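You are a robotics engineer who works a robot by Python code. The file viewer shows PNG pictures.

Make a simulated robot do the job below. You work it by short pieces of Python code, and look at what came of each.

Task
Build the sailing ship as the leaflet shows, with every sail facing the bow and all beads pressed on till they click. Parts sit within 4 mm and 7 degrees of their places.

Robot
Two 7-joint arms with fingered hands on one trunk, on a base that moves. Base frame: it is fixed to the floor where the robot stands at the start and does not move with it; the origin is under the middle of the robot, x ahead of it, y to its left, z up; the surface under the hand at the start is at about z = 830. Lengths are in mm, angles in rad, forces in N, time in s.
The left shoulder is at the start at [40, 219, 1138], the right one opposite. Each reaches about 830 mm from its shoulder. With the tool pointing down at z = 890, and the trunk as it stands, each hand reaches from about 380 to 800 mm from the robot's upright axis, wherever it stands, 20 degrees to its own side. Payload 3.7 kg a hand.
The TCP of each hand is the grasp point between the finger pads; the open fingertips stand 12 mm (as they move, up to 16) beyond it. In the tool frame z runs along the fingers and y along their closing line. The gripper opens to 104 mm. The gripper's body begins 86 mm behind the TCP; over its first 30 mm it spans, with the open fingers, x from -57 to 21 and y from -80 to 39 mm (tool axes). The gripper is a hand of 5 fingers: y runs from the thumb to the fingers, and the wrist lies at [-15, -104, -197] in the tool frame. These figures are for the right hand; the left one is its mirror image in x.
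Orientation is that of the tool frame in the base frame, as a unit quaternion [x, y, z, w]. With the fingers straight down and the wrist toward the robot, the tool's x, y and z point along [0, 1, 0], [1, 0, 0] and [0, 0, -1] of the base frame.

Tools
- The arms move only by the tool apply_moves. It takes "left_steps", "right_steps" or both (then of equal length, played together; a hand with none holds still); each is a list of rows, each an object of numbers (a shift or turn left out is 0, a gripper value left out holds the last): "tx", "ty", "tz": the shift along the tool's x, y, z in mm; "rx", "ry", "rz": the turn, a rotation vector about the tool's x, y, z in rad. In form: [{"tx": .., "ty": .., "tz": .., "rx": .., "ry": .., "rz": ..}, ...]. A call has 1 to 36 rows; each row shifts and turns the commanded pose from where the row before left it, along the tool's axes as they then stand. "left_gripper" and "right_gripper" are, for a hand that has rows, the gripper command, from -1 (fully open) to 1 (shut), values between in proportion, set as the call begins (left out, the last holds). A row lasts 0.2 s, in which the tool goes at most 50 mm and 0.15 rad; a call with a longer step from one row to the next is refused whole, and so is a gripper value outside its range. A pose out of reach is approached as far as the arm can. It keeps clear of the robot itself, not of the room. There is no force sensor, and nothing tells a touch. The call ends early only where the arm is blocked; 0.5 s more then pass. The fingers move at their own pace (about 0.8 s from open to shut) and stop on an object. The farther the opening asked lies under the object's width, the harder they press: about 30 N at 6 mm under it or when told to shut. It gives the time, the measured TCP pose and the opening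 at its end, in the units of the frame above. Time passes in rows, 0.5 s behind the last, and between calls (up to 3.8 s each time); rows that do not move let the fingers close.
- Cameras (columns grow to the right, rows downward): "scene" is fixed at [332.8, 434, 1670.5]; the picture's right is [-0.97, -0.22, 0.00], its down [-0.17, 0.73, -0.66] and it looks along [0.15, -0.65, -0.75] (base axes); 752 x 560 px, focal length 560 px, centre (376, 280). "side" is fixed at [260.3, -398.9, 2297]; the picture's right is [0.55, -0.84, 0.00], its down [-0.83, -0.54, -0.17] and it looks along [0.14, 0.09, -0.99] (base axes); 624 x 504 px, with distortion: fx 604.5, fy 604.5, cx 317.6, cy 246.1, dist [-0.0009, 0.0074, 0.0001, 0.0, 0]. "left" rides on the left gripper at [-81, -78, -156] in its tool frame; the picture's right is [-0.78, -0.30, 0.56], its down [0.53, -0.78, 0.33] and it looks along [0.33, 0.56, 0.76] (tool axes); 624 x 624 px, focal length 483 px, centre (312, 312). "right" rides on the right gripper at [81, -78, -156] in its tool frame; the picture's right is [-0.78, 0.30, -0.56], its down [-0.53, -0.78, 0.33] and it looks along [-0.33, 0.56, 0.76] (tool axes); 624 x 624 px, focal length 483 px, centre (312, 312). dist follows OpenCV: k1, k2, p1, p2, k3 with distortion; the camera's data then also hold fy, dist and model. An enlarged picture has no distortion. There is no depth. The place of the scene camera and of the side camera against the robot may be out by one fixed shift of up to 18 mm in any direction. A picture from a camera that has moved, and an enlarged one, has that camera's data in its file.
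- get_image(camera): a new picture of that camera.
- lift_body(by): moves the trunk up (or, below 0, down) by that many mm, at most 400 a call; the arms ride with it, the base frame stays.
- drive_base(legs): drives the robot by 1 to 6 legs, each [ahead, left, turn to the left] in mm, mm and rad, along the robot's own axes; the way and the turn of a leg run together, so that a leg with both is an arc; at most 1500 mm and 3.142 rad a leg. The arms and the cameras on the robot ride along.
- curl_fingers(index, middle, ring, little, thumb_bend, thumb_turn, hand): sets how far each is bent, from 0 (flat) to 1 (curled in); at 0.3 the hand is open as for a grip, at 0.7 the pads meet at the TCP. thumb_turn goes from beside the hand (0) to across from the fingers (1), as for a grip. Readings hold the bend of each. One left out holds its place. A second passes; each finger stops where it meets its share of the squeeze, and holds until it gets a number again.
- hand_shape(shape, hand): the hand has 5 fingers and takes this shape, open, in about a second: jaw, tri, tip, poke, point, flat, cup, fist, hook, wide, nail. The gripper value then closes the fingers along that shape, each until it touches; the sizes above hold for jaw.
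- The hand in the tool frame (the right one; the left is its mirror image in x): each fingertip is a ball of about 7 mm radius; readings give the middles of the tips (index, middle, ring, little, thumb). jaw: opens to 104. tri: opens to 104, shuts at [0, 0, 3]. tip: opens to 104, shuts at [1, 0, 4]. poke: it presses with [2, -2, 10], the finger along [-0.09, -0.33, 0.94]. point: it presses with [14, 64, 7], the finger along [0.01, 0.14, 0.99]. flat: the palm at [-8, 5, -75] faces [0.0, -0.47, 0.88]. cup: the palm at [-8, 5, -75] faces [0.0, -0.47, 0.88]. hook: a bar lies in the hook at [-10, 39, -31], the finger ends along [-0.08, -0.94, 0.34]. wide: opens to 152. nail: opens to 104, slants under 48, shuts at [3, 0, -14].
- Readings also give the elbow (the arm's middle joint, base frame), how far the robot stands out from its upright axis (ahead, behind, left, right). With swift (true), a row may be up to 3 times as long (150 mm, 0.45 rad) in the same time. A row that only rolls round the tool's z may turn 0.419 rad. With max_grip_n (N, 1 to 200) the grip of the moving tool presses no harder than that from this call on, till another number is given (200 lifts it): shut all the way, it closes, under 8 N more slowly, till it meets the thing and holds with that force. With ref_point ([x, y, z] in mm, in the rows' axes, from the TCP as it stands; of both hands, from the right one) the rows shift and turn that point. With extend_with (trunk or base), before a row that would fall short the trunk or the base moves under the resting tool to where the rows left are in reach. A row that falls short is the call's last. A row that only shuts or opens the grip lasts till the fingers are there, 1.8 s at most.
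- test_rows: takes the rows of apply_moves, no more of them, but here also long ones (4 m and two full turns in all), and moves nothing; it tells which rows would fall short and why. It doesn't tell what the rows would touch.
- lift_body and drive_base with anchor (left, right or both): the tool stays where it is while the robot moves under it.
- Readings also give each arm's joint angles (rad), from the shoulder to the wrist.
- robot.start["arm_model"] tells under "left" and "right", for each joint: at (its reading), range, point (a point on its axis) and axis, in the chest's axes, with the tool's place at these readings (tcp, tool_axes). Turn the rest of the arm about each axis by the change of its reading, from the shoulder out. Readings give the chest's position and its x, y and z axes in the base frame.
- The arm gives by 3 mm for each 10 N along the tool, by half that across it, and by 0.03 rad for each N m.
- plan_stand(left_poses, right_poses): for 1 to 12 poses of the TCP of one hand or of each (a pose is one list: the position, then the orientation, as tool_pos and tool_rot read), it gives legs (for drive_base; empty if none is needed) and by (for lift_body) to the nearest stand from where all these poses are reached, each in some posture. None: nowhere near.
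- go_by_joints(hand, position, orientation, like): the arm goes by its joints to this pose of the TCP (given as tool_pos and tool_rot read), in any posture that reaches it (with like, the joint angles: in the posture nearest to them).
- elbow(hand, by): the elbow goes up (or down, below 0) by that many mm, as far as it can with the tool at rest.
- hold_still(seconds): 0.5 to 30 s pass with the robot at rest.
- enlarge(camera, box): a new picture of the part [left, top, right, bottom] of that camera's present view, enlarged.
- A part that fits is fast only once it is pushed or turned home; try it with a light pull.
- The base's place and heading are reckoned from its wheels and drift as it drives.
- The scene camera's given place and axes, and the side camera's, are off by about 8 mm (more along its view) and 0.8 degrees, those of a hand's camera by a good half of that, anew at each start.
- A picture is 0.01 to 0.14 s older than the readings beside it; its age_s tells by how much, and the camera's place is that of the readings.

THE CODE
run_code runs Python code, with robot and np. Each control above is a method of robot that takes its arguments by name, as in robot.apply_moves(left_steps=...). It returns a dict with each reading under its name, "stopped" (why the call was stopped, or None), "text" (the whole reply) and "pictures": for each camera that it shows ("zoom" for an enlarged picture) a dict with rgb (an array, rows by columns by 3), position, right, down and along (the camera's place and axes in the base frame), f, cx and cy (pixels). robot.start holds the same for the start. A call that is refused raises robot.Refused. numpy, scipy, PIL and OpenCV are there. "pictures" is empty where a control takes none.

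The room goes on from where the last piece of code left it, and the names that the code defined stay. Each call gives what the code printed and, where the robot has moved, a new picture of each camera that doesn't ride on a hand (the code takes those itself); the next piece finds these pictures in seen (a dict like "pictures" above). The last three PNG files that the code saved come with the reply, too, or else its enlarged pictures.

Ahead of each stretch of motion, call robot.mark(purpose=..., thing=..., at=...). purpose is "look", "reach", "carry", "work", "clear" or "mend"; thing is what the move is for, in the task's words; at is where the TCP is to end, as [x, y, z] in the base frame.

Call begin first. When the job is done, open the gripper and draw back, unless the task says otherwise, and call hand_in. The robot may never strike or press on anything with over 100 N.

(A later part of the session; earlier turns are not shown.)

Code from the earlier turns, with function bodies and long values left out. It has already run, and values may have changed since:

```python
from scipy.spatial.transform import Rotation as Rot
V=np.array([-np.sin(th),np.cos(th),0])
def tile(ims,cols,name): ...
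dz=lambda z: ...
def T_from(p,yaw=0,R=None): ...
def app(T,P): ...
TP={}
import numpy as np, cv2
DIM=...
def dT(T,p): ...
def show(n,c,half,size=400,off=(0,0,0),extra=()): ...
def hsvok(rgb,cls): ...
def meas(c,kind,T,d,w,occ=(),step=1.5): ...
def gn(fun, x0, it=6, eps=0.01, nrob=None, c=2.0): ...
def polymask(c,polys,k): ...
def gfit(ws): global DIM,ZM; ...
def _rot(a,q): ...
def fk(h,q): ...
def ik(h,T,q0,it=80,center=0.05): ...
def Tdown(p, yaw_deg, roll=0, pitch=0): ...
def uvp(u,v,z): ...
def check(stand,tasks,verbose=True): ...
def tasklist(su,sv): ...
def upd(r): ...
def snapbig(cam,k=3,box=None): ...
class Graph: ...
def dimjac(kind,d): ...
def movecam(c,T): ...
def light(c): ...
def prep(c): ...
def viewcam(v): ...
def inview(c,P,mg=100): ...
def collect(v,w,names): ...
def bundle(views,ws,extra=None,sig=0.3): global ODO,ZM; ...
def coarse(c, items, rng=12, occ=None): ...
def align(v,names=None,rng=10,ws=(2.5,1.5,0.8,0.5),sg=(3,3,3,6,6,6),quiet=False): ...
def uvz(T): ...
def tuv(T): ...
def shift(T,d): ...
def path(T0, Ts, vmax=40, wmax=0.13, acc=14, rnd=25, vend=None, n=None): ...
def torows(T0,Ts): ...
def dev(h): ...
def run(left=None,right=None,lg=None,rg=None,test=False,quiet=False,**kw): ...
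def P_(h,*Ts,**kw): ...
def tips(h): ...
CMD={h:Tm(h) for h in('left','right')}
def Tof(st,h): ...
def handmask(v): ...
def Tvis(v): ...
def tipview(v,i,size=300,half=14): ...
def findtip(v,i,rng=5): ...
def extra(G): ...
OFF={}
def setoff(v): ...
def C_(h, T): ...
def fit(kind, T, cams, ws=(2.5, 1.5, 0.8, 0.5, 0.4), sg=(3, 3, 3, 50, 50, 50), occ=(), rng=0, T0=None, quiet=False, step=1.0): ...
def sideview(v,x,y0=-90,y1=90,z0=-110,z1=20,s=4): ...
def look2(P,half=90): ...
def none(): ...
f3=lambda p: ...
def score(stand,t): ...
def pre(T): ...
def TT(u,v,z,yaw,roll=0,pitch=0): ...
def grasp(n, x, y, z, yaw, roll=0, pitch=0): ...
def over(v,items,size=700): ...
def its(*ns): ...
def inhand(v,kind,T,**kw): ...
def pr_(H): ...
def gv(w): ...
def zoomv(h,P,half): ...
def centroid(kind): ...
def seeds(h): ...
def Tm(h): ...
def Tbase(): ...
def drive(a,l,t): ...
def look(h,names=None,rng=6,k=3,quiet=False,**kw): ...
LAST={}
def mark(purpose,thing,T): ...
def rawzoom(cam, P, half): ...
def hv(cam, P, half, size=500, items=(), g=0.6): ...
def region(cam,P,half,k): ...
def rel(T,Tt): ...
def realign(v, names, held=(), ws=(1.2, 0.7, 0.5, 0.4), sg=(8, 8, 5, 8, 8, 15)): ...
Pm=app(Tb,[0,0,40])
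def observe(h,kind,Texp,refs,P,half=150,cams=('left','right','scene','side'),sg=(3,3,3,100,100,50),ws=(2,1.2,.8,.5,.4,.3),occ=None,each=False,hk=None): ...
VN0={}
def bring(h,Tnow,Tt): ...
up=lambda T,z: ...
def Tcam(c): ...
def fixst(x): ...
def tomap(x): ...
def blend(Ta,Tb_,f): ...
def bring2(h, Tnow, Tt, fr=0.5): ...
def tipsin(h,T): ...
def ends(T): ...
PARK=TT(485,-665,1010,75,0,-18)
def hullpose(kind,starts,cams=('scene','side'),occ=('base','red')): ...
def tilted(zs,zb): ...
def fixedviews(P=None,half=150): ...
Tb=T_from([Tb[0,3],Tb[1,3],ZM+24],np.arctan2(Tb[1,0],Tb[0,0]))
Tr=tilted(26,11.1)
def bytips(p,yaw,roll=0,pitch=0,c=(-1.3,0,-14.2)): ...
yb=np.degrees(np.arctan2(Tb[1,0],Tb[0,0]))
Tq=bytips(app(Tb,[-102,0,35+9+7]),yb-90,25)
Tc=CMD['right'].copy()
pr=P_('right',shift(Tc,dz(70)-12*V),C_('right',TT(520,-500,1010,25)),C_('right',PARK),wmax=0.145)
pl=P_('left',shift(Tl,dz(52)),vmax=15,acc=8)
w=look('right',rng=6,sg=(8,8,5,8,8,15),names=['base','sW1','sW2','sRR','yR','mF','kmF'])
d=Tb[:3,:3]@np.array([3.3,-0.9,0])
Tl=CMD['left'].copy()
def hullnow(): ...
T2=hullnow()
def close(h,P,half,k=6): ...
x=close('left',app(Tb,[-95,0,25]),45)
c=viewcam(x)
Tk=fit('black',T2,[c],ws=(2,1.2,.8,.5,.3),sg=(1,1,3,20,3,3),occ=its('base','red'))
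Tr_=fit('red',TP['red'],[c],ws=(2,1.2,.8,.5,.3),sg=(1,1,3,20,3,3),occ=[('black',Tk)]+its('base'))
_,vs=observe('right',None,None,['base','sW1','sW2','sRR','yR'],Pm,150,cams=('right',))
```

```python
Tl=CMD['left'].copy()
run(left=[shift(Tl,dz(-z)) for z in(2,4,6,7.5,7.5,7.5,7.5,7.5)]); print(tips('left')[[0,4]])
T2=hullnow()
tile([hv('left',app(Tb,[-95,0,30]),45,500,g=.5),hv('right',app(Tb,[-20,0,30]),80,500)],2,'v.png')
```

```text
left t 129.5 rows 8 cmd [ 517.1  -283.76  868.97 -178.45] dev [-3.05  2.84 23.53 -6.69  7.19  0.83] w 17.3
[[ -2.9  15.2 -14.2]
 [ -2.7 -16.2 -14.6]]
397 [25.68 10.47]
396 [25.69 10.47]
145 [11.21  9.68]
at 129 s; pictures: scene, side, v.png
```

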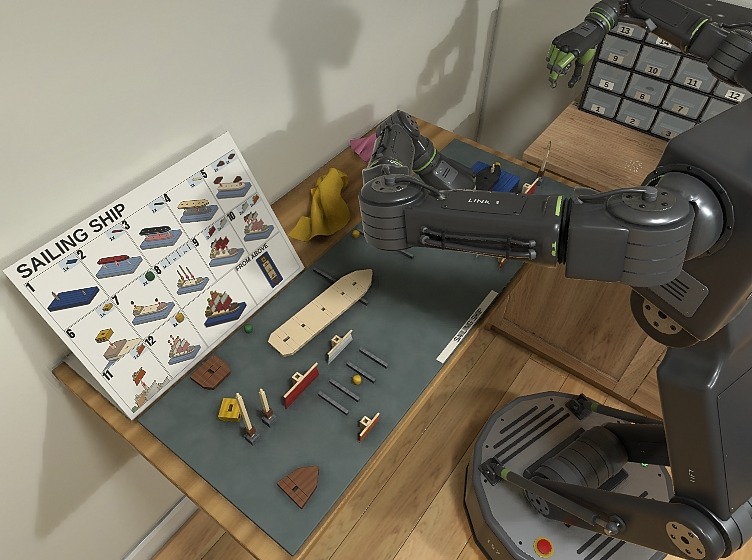

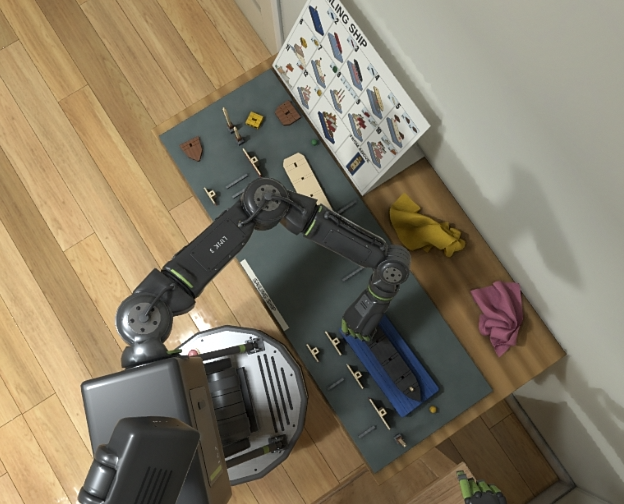

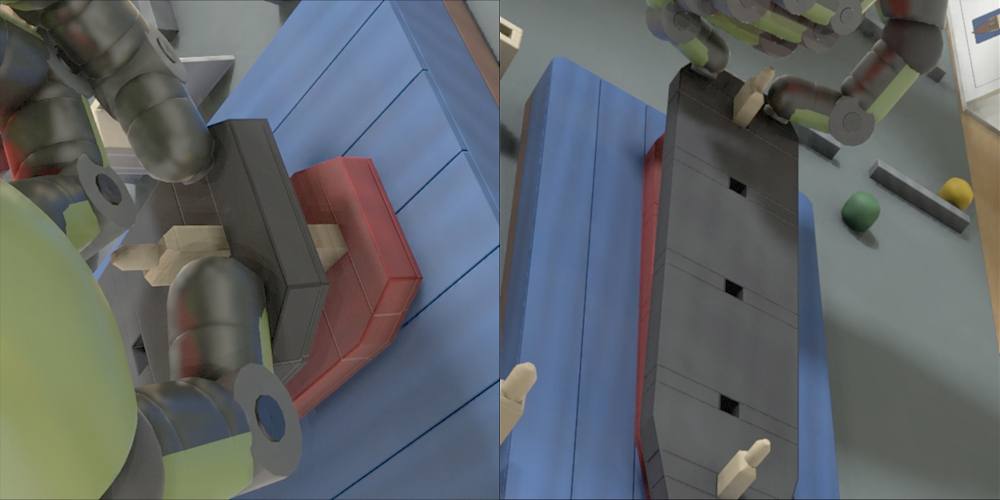

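```python
Tl=shift(CMD['left'],dz(9)); piv=app(Tb,[-101,0,35])-(np.array(uvp(-2.3,1.5,2.5)))-dz(11.5)
def rock(a,z=0):
    R=Rot.from_rotvec(Tb[:3,0]*a).as_matrix(); return shift(T_from(piv-R@piv,R=R)@Tl,dz(z))
def hullpose2():
    _,vs=observe('right',None,None,['base','sW1','sW2','sRR','yR'],Pm,150,cams=('right',)); vr=vs[0]; out=[]
    for T0 in(T2,tilted(17,10),tilted(8,8)):
        T=fit('black',T0,[viewcam(vr)],ws=(3,2,1.2,.8,.5,.3),sg=(.3,.2,10,100,100,2),occ=its('base','red'),quiet=True); n=len(meas(prep(viewcam(vr)),'black',T,DIM,0.3,its('base','red'))[0]); out.append((n,T))
    n,T=max(out,key=lambda a:a[0]); print(n,rel(T,Tb),ends(T)[:,2]); return T
TP.pop('black',None)
T2=hullpose2()
seq=[shift(CMD['left'],dz(5)),Tl,rock(.09),rock(.18)]
run(seq+[rock(.06),rock(-.06),rock(-.18)],test=True)
run(left=seq); T2=hullpose2(); a=hv('right',app(Tb,[-70,0,30]),50,500)
run(left=[rock(.06),rock(-.06),rock(-.18)]); T2=hullpose2()
tile([a,hv('right',app(Tb,[-70,0,30]),50,500)],2,'v.png')
```

```text
right vn [ 2.85  3.16  1.22  1.83  1.52 -2.15] n 905 mad 0.077
403 [-0.12  0.05 18.21 -0.35 84.56 -1.6 ] [25.81 11.29]
every row is in reach
left fingertips at the last pose, as now bent (base frame): [[350.0, -451.0, 895.0], [375.0, -456.0, 925.0], [376.0, -470.0, 939.0], [376.0, -478.0, 950.0], [379.0, -463.0, 891.0]]
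left t 130.8 rows 4 cmd [ 517.93 -283.73  877.38 -178.45] dev [-3.87 -1.22 17.72 -6.64 17.09  2.78] w 20.4
  right vn [ 0.87  2.5   0.2   2.14  0.39 -3.35] n 878 mad 0.077
404 [-0.15  0.08 18.21  2.61 84.05 -2.43] [25.76 11.32]
left t 131.9 rows 3 cmd [ 516.39 -283.79  878.71 -178.45] dev [-0.39 -0.86 12.09 -9.92 -0.86  7.49] w 15.9
  right vn [ 2.57  3.64  0.14  0.07 -0.73 -2.05] n 889 mad 0.079
394 [-0.18  0.07 18.22  0.06 84.23 -2.06] [25.8  11.32]
at 132 s; pictures: scene, side, v.png
```

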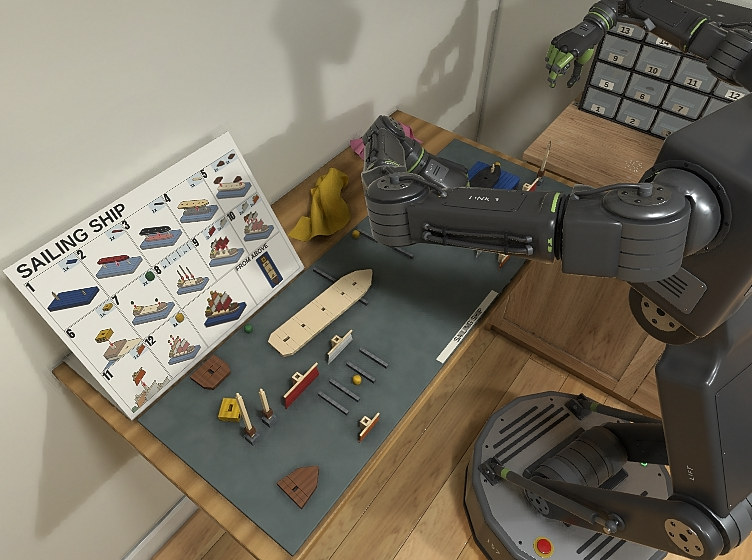

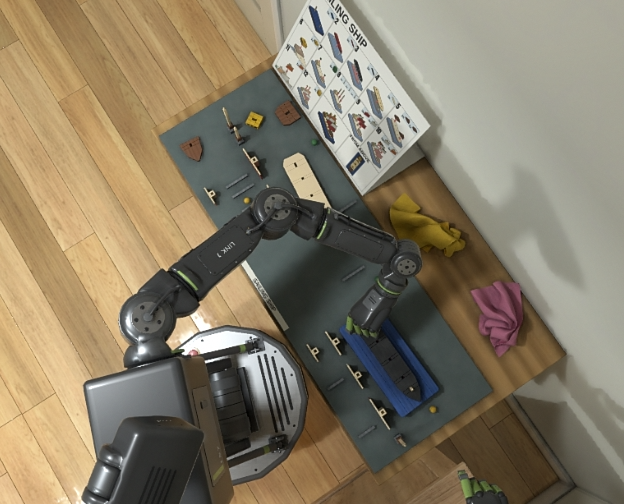

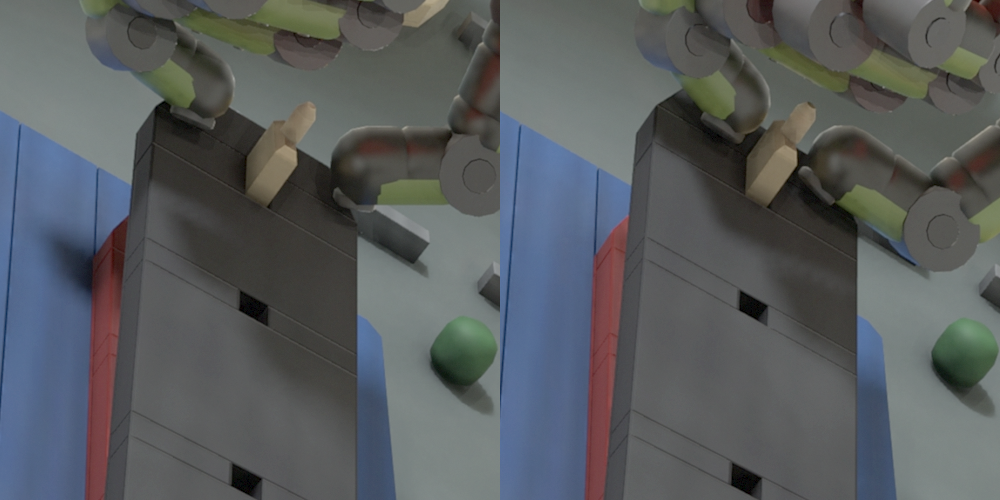

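```python
import subprocess
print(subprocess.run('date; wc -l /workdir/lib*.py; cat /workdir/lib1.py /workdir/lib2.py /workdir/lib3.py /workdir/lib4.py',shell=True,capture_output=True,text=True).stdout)
```

```text
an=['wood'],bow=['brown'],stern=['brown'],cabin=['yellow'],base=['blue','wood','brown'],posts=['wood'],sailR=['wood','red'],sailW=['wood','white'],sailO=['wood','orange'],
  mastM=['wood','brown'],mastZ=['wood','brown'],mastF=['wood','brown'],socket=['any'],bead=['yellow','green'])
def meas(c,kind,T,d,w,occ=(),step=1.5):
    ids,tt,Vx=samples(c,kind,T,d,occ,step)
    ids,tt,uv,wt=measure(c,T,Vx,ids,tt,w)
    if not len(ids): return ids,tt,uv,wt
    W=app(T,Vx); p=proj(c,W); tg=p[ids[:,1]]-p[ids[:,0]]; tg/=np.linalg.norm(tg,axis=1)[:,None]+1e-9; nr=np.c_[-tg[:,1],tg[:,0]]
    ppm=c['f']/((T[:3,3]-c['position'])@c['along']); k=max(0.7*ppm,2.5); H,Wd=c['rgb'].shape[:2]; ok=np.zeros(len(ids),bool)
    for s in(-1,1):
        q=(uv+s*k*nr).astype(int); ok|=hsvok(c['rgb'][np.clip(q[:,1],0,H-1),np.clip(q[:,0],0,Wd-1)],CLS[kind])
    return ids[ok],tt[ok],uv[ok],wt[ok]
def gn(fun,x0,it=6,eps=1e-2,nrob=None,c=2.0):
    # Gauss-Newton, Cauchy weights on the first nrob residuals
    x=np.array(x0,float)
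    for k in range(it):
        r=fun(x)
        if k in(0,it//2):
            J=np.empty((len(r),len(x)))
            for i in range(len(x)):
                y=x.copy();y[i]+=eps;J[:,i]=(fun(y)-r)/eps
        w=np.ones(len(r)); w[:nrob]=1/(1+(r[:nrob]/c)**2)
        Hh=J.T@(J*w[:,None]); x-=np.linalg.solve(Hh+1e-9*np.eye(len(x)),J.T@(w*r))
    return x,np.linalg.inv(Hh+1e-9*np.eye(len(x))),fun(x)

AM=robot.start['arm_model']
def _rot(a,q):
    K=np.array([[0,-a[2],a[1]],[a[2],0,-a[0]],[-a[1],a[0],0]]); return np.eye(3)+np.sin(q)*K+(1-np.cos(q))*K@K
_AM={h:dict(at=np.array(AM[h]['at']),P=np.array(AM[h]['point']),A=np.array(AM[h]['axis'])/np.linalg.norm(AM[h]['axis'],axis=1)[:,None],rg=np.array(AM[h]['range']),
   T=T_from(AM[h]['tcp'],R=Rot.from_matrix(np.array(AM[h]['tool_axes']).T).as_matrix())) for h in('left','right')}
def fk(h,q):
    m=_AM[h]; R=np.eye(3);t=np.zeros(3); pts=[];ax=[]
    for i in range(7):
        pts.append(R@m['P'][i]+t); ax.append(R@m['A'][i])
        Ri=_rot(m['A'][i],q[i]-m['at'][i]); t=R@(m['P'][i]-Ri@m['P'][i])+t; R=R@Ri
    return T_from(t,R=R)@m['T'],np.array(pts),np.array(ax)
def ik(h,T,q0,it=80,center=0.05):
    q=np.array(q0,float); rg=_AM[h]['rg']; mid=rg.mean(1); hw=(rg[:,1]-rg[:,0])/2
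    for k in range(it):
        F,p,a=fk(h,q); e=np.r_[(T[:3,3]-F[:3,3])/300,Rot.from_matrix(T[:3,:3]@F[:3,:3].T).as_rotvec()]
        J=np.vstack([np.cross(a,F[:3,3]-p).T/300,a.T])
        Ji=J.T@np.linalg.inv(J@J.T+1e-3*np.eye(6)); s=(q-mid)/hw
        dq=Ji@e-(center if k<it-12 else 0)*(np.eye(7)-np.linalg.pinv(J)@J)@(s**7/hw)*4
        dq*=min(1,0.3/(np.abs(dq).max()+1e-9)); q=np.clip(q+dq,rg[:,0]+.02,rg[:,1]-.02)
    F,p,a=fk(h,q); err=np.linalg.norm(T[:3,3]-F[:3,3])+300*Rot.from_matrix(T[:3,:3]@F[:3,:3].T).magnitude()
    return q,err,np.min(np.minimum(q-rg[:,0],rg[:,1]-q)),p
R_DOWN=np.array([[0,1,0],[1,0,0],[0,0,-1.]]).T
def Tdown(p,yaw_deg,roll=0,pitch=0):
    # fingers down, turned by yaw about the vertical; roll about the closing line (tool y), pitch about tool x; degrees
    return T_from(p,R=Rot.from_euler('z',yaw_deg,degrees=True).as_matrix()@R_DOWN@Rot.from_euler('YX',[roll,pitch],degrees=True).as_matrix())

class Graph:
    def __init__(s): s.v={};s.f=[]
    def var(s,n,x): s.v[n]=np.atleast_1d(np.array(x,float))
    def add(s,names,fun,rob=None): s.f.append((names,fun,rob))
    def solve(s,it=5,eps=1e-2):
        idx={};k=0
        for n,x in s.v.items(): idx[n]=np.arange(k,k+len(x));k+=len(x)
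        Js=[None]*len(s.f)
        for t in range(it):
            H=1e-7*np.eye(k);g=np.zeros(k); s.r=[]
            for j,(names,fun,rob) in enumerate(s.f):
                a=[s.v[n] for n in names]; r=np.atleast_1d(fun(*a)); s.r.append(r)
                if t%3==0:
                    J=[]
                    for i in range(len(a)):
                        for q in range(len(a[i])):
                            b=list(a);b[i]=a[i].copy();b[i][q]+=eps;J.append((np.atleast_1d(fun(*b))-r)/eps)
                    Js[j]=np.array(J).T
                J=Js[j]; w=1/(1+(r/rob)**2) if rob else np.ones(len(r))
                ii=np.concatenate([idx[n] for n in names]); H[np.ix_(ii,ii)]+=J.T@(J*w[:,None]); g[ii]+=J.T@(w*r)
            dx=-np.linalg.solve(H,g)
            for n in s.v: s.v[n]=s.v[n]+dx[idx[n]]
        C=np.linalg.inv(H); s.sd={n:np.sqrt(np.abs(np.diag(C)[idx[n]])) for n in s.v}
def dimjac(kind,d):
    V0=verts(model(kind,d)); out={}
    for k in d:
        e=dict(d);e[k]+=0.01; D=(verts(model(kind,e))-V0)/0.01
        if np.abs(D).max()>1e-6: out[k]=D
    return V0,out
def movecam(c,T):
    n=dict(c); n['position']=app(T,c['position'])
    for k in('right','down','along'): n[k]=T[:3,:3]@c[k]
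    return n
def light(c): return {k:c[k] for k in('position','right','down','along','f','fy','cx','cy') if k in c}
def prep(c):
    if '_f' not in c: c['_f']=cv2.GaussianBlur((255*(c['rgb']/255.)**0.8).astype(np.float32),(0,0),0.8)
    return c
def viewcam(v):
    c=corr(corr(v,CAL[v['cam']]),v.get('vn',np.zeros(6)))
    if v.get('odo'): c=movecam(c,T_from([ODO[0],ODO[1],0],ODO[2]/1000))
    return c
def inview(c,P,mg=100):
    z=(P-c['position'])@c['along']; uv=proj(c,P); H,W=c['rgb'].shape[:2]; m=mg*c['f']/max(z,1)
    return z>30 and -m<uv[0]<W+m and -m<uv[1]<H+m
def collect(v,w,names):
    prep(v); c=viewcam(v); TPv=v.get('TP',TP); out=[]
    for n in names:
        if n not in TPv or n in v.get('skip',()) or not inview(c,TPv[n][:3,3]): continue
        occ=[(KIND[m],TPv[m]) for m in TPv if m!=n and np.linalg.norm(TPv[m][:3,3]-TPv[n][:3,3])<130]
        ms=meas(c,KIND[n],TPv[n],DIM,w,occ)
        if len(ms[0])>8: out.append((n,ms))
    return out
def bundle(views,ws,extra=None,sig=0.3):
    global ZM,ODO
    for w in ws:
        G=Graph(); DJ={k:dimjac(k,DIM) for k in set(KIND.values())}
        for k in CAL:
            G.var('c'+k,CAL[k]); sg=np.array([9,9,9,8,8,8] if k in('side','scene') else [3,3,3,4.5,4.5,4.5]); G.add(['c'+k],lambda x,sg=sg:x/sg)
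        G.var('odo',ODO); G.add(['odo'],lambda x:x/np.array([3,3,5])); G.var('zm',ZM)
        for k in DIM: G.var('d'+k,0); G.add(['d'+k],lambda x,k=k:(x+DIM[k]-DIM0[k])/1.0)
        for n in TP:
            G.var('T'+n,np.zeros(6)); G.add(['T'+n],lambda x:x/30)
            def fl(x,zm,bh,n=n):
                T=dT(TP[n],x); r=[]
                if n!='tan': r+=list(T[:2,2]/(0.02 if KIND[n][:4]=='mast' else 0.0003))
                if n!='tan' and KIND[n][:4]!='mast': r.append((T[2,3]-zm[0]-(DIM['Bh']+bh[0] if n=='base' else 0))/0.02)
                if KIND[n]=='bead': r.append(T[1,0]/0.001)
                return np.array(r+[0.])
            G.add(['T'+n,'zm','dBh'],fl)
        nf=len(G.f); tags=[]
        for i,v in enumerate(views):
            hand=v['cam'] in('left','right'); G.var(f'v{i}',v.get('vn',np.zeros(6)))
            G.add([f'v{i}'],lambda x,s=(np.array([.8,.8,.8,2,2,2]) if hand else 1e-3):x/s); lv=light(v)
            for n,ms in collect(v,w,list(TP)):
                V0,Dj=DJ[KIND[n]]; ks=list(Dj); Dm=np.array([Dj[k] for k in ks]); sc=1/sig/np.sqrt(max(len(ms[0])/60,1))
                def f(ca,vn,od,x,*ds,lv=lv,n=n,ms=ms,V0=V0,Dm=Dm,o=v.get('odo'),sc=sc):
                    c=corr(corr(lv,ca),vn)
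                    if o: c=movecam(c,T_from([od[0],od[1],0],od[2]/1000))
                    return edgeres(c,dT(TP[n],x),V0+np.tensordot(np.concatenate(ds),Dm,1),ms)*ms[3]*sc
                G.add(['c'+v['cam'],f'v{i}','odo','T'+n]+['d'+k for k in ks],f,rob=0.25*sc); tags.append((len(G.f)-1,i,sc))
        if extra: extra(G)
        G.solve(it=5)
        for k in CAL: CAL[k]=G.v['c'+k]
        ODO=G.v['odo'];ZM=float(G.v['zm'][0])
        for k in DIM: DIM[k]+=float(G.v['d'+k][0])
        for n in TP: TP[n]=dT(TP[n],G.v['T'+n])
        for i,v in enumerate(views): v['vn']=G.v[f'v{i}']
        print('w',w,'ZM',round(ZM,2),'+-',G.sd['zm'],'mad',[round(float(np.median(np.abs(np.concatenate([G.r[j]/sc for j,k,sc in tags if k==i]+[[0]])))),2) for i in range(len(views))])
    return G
at 132 s; pictures: none, as the robot has not moved
```

```python
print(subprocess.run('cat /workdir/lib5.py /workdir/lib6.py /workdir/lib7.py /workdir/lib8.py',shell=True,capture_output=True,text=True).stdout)
```

```text
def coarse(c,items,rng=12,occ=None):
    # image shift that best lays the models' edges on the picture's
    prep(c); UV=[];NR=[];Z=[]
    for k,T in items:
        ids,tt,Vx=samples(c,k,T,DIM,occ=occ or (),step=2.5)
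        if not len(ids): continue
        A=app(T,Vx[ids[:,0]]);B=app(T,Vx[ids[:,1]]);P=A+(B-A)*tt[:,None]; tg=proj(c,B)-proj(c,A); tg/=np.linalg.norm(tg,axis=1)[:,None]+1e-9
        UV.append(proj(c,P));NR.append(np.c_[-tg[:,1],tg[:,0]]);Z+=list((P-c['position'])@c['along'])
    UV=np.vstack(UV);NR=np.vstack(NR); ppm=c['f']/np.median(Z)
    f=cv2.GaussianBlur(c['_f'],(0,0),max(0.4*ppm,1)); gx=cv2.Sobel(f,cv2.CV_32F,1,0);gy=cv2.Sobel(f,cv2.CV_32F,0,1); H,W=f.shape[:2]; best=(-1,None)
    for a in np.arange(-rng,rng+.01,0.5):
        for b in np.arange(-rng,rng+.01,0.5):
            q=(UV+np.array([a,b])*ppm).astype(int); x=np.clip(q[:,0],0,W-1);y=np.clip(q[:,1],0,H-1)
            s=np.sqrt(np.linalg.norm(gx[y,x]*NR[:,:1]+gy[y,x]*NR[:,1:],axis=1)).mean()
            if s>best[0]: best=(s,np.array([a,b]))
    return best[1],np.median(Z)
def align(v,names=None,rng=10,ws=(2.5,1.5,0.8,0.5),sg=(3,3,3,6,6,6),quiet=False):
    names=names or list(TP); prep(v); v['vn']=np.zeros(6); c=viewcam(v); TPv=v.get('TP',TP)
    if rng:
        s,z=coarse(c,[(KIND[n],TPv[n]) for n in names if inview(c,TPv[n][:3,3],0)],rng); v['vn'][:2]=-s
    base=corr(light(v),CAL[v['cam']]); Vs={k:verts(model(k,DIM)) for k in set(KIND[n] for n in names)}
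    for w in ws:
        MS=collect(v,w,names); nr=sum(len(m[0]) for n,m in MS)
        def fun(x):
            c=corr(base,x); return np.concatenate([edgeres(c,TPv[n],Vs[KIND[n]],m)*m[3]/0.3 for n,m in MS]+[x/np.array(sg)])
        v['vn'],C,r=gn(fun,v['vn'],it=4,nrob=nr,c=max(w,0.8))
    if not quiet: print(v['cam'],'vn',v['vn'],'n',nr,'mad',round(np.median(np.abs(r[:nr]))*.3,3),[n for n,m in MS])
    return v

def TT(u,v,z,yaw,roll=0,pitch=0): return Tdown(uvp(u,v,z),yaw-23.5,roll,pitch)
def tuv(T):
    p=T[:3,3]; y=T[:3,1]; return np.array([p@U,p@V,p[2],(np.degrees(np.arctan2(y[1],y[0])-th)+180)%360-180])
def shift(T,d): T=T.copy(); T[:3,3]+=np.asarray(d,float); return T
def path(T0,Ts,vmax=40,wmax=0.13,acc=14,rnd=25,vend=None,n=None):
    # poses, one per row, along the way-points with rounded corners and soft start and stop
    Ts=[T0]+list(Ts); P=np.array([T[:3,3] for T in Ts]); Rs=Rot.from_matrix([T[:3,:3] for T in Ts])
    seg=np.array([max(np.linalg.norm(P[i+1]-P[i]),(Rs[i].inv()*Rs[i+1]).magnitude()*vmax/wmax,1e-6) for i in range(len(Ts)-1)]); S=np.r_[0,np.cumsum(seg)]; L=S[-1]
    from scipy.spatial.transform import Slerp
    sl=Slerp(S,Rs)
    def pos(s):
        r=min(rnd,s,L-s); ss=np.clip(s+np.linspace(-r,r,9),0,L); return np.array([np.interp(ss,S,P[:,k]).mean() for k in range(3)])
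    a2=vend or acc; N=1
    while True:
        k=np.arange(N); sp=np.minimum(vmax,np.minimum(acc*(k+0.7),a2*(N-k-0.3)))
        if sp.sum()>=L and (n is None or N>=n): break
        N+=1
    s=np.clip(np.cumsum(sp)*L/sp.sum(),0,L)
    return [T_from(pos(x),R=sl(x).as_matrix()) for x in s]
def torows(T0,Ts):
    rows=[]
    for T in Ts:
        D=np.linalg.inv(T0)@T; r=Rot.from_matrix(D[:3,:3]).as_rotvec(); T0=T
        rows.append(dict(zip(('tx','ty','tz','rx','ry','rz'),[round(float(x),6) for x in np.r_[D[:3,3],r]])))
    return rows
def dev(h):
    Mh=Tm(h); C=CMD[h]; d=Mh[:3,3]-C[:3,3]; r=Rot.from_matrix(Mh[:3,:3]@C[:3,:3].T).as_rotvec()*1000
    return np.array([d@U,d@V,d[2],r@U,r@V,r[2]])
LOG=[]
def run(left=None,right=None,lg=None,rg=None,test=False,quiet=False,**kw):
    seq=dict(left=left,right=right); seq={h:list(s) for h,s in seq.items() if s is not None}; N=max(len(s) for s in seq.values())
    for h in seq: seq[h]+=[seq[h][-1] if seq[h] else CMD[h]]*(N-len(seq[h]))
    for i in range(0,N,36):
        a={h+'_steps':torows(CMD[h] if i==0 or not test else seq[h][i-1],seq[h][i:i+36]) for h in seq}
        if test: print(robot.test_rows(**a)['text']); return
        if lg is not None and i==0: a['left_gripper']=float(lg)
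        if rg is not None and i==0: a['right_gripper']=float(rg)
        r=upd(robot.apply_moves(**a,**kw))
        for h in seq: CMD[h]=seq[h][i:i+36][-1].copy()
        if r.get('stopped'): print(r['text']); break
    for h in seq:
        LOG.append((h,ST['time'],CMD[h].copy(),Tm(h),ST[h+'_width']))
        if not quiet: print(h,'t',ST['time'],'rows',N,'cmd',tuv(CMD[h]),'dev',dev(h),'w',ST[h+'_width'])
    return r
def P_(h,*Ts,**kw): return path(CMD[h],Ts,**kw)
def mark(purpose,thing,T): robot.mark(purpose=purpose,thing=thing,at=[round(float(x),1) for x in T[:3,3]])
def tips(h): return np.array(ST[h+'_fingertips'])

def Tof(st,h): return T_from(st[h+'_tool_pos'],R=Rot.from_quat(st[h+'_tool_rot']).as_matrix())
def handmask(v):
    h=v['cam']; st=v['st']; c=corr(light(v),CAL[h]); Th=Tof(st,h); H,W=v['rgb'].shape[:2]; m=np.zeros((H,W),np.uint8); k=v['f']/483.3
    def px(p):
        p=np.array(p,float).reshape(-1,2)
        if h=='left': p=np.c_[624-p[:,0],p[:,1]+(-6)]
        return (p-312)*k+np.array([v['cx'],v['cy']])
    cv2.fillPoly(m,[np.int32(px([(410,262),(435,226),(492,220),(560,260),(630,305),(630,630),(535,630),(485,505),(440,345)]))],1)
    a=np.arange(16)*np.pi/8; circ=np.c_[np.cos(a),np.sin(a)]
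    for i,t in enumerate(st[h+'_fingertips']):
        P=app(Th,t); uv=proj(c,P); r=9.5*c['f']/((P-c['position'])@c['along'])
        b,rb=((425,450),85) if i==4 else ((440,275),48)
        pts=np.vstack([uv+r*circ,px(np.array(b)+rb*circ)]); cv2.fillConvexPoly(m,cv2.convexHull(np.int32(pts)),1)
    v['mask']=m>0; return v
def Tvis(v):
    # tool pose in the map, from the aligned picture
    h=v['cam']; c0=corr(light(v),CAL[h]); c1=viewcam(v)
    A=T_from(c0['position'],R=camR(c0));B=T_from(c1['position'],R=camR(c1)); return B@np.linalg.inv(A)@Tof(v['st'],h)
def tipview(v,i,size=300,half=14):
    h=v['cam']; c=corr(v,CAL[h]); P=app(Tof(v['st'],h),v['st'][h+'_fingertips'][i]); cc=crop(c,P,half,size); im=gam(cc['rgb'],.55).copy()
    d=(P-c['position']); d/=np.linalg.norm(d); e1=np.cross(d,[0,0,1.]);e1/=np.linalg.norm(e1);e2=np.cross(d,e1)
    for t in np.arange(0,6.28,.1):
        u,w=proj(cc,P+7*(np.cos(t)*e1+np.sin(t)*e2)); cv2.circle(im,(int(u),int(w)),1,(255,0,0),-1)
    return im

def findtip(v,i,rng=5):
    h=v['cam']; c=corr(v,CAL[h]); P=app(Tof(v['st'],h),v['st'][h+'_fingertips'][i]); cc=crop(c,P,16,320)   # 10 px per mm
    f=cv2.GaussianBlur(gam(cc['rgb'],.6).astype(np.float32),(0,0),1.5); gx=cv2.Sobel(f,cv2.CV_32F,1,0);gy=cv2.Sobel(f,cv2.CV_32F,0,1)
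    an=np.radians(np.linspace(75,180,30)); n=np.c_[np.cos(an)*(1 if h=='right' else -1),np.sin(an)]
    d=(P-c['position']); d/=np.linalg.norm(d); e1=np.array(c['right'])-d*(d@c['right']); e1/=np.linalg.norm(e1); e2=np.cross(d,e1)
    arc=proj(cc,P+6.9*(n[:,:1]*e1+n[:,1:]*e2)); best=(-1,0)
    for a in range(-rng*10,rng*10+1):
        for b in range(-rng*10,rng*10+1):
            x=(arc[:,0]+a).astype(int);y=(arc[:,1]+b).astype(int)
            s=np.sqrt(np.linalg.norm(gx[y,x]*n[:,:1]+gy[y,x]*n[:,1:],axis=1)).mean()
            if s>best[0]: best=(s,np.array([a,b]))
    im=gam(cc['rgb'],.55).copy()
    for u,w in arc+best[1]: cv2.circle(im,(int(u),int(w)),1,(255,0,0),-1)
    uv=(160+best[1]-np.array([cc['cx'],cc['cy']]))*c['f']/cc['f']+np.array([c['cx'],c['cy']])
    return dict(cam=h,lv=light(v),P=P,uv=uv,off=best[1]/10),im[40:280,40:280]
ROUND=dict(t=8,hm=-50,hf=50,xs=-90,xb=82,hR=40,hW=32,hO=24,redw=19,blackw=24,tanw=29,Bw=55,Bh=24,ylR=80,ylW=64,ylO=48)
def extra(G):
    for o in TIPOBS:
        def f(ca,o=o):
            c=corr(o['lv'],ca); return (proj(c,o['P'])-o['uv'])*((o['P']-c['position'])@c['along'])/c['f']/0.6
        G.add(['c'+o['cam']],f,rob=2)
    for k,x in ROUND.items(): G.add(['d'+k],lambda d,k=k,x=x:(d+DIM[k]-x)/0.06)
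at 132 s; pictures: none, as the robot has not moved
```

```python
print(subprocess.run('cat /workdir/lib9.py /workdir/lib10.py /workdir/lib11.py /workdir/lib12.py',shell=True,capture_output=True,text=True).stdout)
```

```text
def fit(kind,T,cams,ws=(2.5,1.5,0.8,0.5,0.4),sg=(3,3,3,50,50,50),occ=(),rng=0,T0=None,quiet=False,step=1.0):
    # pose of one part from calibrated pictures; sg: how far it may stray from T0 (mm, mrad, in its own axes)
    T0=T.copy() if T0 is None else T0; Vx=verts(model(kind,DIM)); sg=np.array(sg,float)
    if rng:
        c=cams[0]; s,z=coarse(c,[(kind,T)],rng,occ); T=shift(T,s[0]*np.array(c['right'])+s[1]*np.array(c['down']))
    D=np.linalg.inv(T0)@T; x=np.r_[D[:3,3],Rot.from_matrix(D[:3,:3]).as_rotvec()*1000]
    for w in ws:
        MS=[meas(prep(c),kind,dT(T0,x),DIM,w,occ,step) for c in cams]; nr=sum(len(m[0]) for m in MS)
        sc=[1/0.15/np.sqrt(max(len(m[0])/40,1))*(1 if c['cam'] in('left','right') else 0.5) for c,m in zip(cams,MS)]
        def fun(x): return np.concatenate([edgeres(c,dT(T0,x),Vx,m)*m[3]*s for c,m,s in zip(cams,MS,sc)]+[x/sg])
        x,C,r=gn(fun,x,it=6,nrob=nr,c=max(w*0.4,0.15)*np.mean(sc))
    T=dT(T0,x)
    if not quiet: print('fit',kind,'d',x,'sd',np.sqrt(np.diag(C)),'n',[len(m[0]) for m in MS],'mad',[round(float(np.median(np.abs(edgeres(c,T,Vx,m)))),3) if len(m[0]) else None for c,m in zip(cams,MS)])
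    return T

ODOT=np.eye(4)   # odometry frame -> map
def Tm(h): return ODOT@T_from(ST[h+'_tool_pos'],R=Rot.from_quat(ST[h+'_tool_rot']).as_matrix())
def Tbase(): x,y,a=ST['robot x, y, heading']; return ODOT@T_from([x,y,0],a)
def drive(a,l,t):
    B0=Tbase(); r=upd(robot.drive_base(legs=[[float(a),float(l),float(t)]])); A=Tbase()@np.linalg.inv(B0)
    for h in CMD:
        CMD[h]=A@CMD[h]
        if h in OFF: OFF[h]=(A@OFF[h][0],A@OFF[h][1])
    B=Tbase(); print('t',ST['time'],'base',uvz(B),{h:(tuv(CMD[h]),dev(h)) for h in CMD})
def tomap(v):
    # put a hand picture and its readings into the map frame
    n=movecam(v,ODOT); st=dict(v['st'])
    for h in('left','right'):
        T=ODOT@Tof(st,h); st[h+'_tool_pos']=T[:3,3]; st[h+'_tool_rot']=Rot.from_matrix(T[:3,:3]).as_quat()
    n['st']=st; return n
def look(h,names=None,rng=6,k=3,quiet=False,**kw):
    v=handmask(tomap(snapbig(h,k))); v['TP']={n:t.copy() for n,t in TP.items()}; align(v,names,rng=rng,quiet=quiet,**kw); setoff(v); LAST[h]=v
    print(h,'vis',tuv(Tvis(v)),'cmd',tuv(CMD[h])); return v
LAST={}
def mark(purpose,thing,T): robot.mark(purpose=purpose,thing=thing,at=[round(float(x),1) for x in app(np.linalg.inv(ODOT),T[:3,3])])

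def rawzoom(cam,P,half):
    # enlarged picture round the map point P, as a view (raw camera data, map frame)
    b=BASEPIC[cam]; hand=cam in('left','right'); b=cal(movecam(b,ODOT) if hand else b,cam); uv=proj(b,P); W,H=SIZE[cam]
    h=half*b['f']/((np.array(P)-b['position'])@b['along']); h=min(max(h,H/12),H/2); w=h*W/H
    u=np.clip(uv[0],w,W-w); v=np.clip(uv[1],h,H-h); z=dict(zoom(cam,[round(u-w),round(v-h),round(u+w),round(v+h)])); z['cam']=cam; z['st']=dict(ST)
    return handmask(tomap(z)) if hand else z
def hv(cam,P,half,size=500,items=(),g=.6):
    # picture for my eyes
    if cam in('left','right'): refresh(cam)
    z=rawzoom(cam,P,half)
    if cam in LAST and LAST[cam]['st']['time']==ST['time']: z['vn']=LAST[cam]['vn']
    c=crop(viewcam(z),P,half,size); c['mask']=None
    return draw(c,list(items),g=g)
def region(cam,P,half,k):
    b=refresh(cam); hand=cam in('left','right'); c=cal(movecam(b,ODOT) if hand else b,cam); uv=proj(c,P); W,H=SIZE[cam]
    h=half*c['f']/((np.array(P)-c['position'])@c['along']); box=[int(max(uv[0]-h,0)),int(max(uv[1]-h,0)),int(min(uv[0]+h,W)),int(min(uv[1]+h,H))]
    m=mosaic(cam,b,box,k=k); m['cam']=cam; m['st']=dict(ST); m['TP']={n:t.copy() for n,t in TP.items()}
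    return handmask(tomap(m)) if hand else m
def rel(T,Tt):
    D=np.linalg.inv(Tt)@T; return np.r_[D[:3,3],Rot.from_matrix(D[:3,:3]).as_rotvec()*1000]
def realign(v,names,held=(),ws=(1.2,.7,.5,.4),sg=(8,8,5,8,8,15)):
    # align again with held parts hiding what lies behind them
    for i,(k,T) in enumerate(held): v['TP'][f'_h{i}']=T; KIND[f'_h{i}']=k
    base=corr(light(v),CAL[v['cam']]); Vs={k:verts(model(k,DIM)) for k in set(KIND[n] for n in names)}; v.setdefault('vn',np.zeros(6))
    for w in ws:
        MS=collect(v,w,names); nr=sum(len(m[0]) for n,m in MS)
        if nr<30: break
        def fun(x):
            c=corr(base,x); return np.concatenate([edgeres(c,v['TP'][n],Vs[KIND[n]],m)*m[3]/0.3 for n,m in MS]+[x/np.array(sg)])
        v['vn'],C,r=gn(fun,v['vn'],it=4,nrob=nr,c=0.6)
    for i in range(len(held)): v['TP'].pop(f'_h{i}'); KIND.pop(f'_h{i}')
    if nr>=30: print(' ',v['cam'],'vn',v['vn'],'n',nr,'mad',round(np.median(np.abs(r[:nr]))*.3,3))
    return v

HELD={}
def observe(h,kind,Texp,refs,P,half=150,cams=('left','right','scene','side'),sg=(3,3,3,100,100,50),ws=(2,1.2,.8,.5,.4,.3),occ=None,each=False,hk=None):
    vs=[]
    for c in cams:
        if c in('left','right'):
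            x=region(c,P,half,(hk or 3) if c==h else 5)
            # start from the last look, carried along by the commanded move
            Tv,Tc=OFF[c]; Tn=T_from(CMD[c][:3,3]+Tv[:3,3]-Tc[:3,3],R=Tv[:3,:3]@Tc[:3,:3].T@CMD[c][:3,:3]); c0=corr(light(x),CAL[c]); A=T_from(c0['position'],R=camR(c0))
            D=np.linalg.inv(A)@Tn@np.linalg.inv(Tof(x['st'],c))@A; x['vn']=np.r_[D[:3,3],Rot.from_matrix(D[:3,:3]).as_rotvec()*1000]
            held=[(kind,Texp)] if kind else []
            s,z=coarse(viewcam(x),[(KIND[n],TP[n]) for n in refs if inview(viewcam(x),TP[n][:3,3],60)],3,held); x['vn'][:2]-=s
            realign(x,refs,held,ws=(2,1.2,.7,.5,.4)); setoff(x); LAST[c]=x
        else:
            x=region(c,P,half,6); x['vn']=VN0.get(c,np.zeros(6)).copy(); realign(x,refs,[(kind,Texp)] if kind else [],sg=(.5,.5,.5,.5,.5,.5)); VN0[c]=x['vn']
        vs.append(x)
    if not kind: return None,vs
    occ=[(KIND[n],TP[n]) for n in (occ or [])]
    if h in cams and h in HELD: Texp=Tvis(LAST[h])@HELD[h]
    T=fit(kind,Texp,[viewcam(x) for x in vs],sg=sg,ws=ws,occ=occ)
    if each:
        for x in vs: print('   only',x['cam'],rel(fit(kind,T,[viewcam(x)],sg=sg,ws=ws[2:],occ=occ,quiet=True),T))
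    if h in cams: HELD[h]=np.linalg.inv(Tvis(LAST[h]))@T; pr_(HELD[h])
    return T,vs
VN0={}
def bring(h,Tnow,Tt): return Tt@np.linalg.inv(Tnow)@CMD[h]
at 132 s; pictures: none, as the robot has not moved
```

View /workdir/runs/start0/leaf_rect.png

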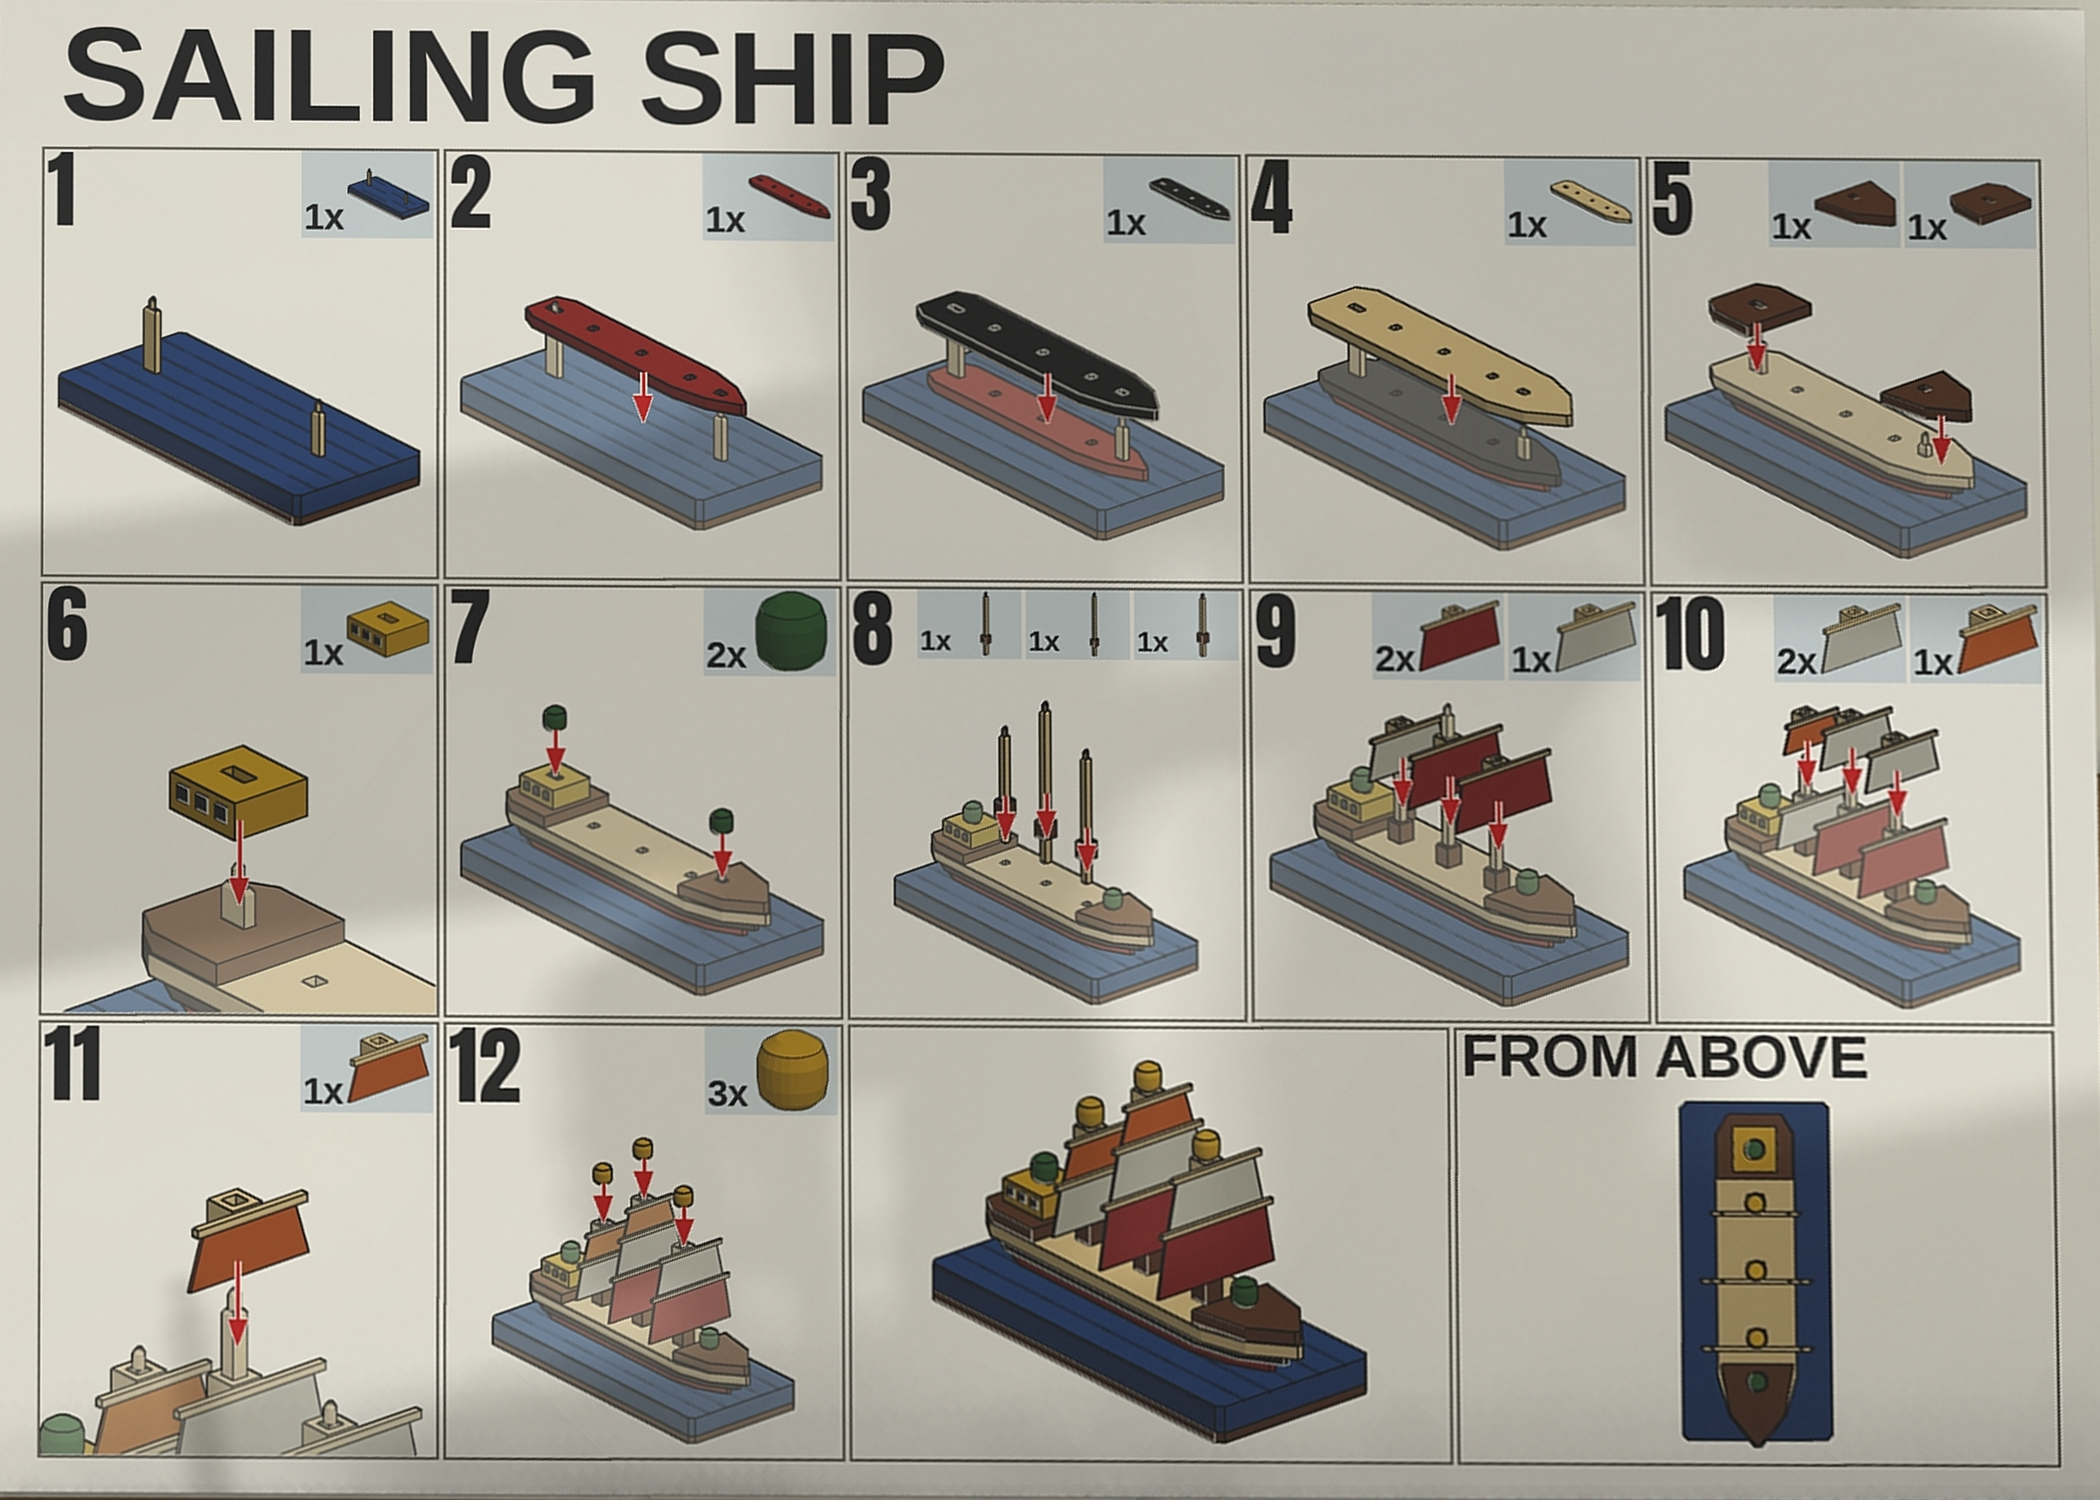

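View /workdir/lib1.py

```text
     1	
     2	import numpy as np, cv2
     3	from scipy.spatial import ConvexHull
     4	from scipy.ndimage import map_coordinates
     5	def prism(poly,z0,z1):
     6	    poly=np.asarray(poly,float); n=len(poly)
     7	    a=np.c_[poly,np.full(n,z0)]; b=np.c_[poly,np.full(n,z1)]
     8	    E=[(b[i],b[(i+1)%n]) for i in range(n)]+[(a[i],a[(i+1)%n]) for i in range(n)]+[(a[i],b[i]) for i in range(n)]
     9	    return E,np.vstack([a,b])
    10	def rect(cx,cy,a,b): return [(cx-a/2,cy-b/2),(cx+a/2,cy-b/2),(cx+a/2,cy+b/2),(cx-a/2,cy+b/2)]
    11	def rim(poly,z): n=len(poly); return [(np.r_[poly[i],z],np.r_[poly[(i+1)%n],z]) for i in range(n)]
    12	def sym(h): return [(x,-y) for x,y in h]+[(x,y) for x,y in h[::-1]]
    13	def revol(cx,cy,prof,n=24):
    14	    a=np.arange(n)*2*np.pi/n
    15	    return np.array([[cx+r*np.cos(t),cy+r*np.sin(t),z] for r,z in prof for t in a])
    16	class M:
    17	    def __init__(s): s.E=[];s.C=[];s.Rv=[]
    18	    def add(s,poly,z0,z1,skip=()):
    19	        E,C=prism(poly,z0,z1); n=len(poly)
    20	        if 'top' not in skip: s.E+=E[:n]
    21	        if 'bot' not in skip: s.E+=E[n:2*n]
    22	        if 'vert' not in skip: s.E+=E[2*n:]
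    23	        s.C.append(C); return s
    24	    def done(s): s.E=np.array(s.E,float).reshape(-1,2,3); return s
    25	def pin(m,x,z,d):
    26	    r=d['pr'];h=d['ph']; m.Rv.append(revol(x,0,[(r,z+0.3),(r,z+h-2.6),(r*0.8,z+h-1.3),(r*0.35,z+h)]))
    27	def model(kind,d):
    28	    m=M()
    29	    if kind in('red','black','tan'):
    30	        g=lambda k:d[kind+k]; t=d['t']
    31	        m.add(sym([(g('x0'),g('y0')),(g('x1'),g('w')),(g('x2'),g('w')),(g('x3'),g('y3')),(g('x4'),g('y4'))]),0,t)
    32	        for x in(d['hm'],0,d['hf']): m.E+=rim(rect(x,0,d['hs'],d['hs']),t)
    33	        m.E+=rim(rect(d['xs'],0,d['sl'],d['sw']),t)+rim(rect(d['xb'],0,d['bl'],d['sw']),t)
    34	    elif kind=='bow':
    35	        m.add(sym([(d['bx0'],d['by0']),(d['bx1'],d['by1']),(d['bx2'],d['by2'])]),0,d['t']); m.E+=rim(rect(0,0,d['bl'],d['sw']),d['t'])
    36	    elif kind=='stern':
    37	        m.add(sym([(d['sx0'],d['sy0']),(d['sx1'],d['sy1']),(d['sx2'],d['sy1'])]),0,d['t']); m.E+=rim(rect(0,0,d['sl'],d['sw']),d['t'])
    38	    elif kind=='cabin':
    39	        m.add(rect(d['cx'],0,d['cl'],d['cw']),0,d['ch']); m.E+=rim(rect(0,0,d['sl'],d['sw']),d['ch'])
    40	    elif kind in('base','posts'):   # origin on the top face, under the middle hole
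    41	        if kind=='base':
    42	            a,b,w,c=d['Bx0'],d['Bx1'],d['Bw'],d['Bc']
    43	            m.add(sym([(a,w-c),(a+c,w),(b-c,w),(b,w-c)]),-d['Bh'],0,skip=('vert',))
    44	        m.add(rect(d['Ps'],0,d['Psl'],d['Pw']),0,d['Psh']-1.5,skip=('top',)); pin(m,d['Ps'],d['Psh'],d)
    45	        m.add(rect(d['Pb'],0,d['Pbl'],d['Pw']),0,d['Pbh']-1.5,skip=('top',)); pin(m,d['Pb'],d['Pbh'],d)
    46	    elif kind[:4]=='sail':   # origin: bottom of the sleeve's axis, x to the cloth
    47	        k=kind[4]; h=d['h'+k]; o=d['so']
    48	        m.add(rect(0,0,o,o),0,h); m.E+=rim(rect(0,0,d['si'],d['si']),h)
    49	        zt=h-d['yd']; m.add(rect(d['yx'],0,d['yt'],d['yl'+k]),zt-d['yh'],zt)
    50	        x0,x1=d['cx0'],d['cx0']+d['ct']; wb,wt=d['wb'+k]/2,d['wt'+k]/2; z0=d['cz']; z1=zt-d['yh']
    51	        for x in(x0,x1):
    52	            m.E+=[((x,-wb,z0),(x,wb,z0)),((x,-wb,z0),(x,-wt,z1)),((x,wb,z0),(x,wt,z1))]
    53	        m.C.append(np.array([(x,s*w,z) for x in(x0,x1) for s in(-1,1) for w,z in((wb,z0),(wt,z1))]))
    54	    elif kind[:4]=='mast':   # origin: underside of the collar
    55	        k=kind[4]; h=d['ml'+k]
    56	        m.add(rect(0,0,d['mc'],d['mc']),0,d['mh']); m.add(rect(0,0,d['mw'],d['mw']),d['mh'],h-1.5,skip=('top',)); pin(m,0,h,d)
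    57	        m.add(rect(0,0,d['mw'],d['mw']),-d['mf']+2,0,skip=('top','bot'))
    58	    elif kind=='socket':
    59	        m.add(rect(0,0,d['ko'],d['ko']),0,d['kh'])
    60	    elif kind=='bead':
    61	        R,H=d['eR'],d['eH']
    62	        m.Rv.append(revol(0,0,[(R*d['e0'],0),(R*d['e1'],H*0.22),(R,H*0.5),(R*d['e2'],H*0.75),(R*d['e3'],H*0.92),(R*0.3,H)]))
    63	    return m.done()
    64	def planes(C):
    65	    return ConvexHull(C).equations
    66	def blocked(o,P,eqs,eps=0.15):
    67	    # is the segment from camera o to the points P blocked by the convex bodies?
    68	    D=P-o; out=np.zeros(len(P),bool)
    69	    for e in eqs:
    70	        num=-(e[:,:3]@o+e[:,3]+eps); den=D@e[:,:3].T
    71	        with np.errstate(divide='ignore',invalid='ignore'): t=num/den
    72	        t0=np.max(np.where(den<0,t,0),1); t1=np.min(np.where(den>0,t,1),1)
    73	        out|=(np.maximum(t0,0)<np.minimum(t1,1))
    74	    return out
    75	
```

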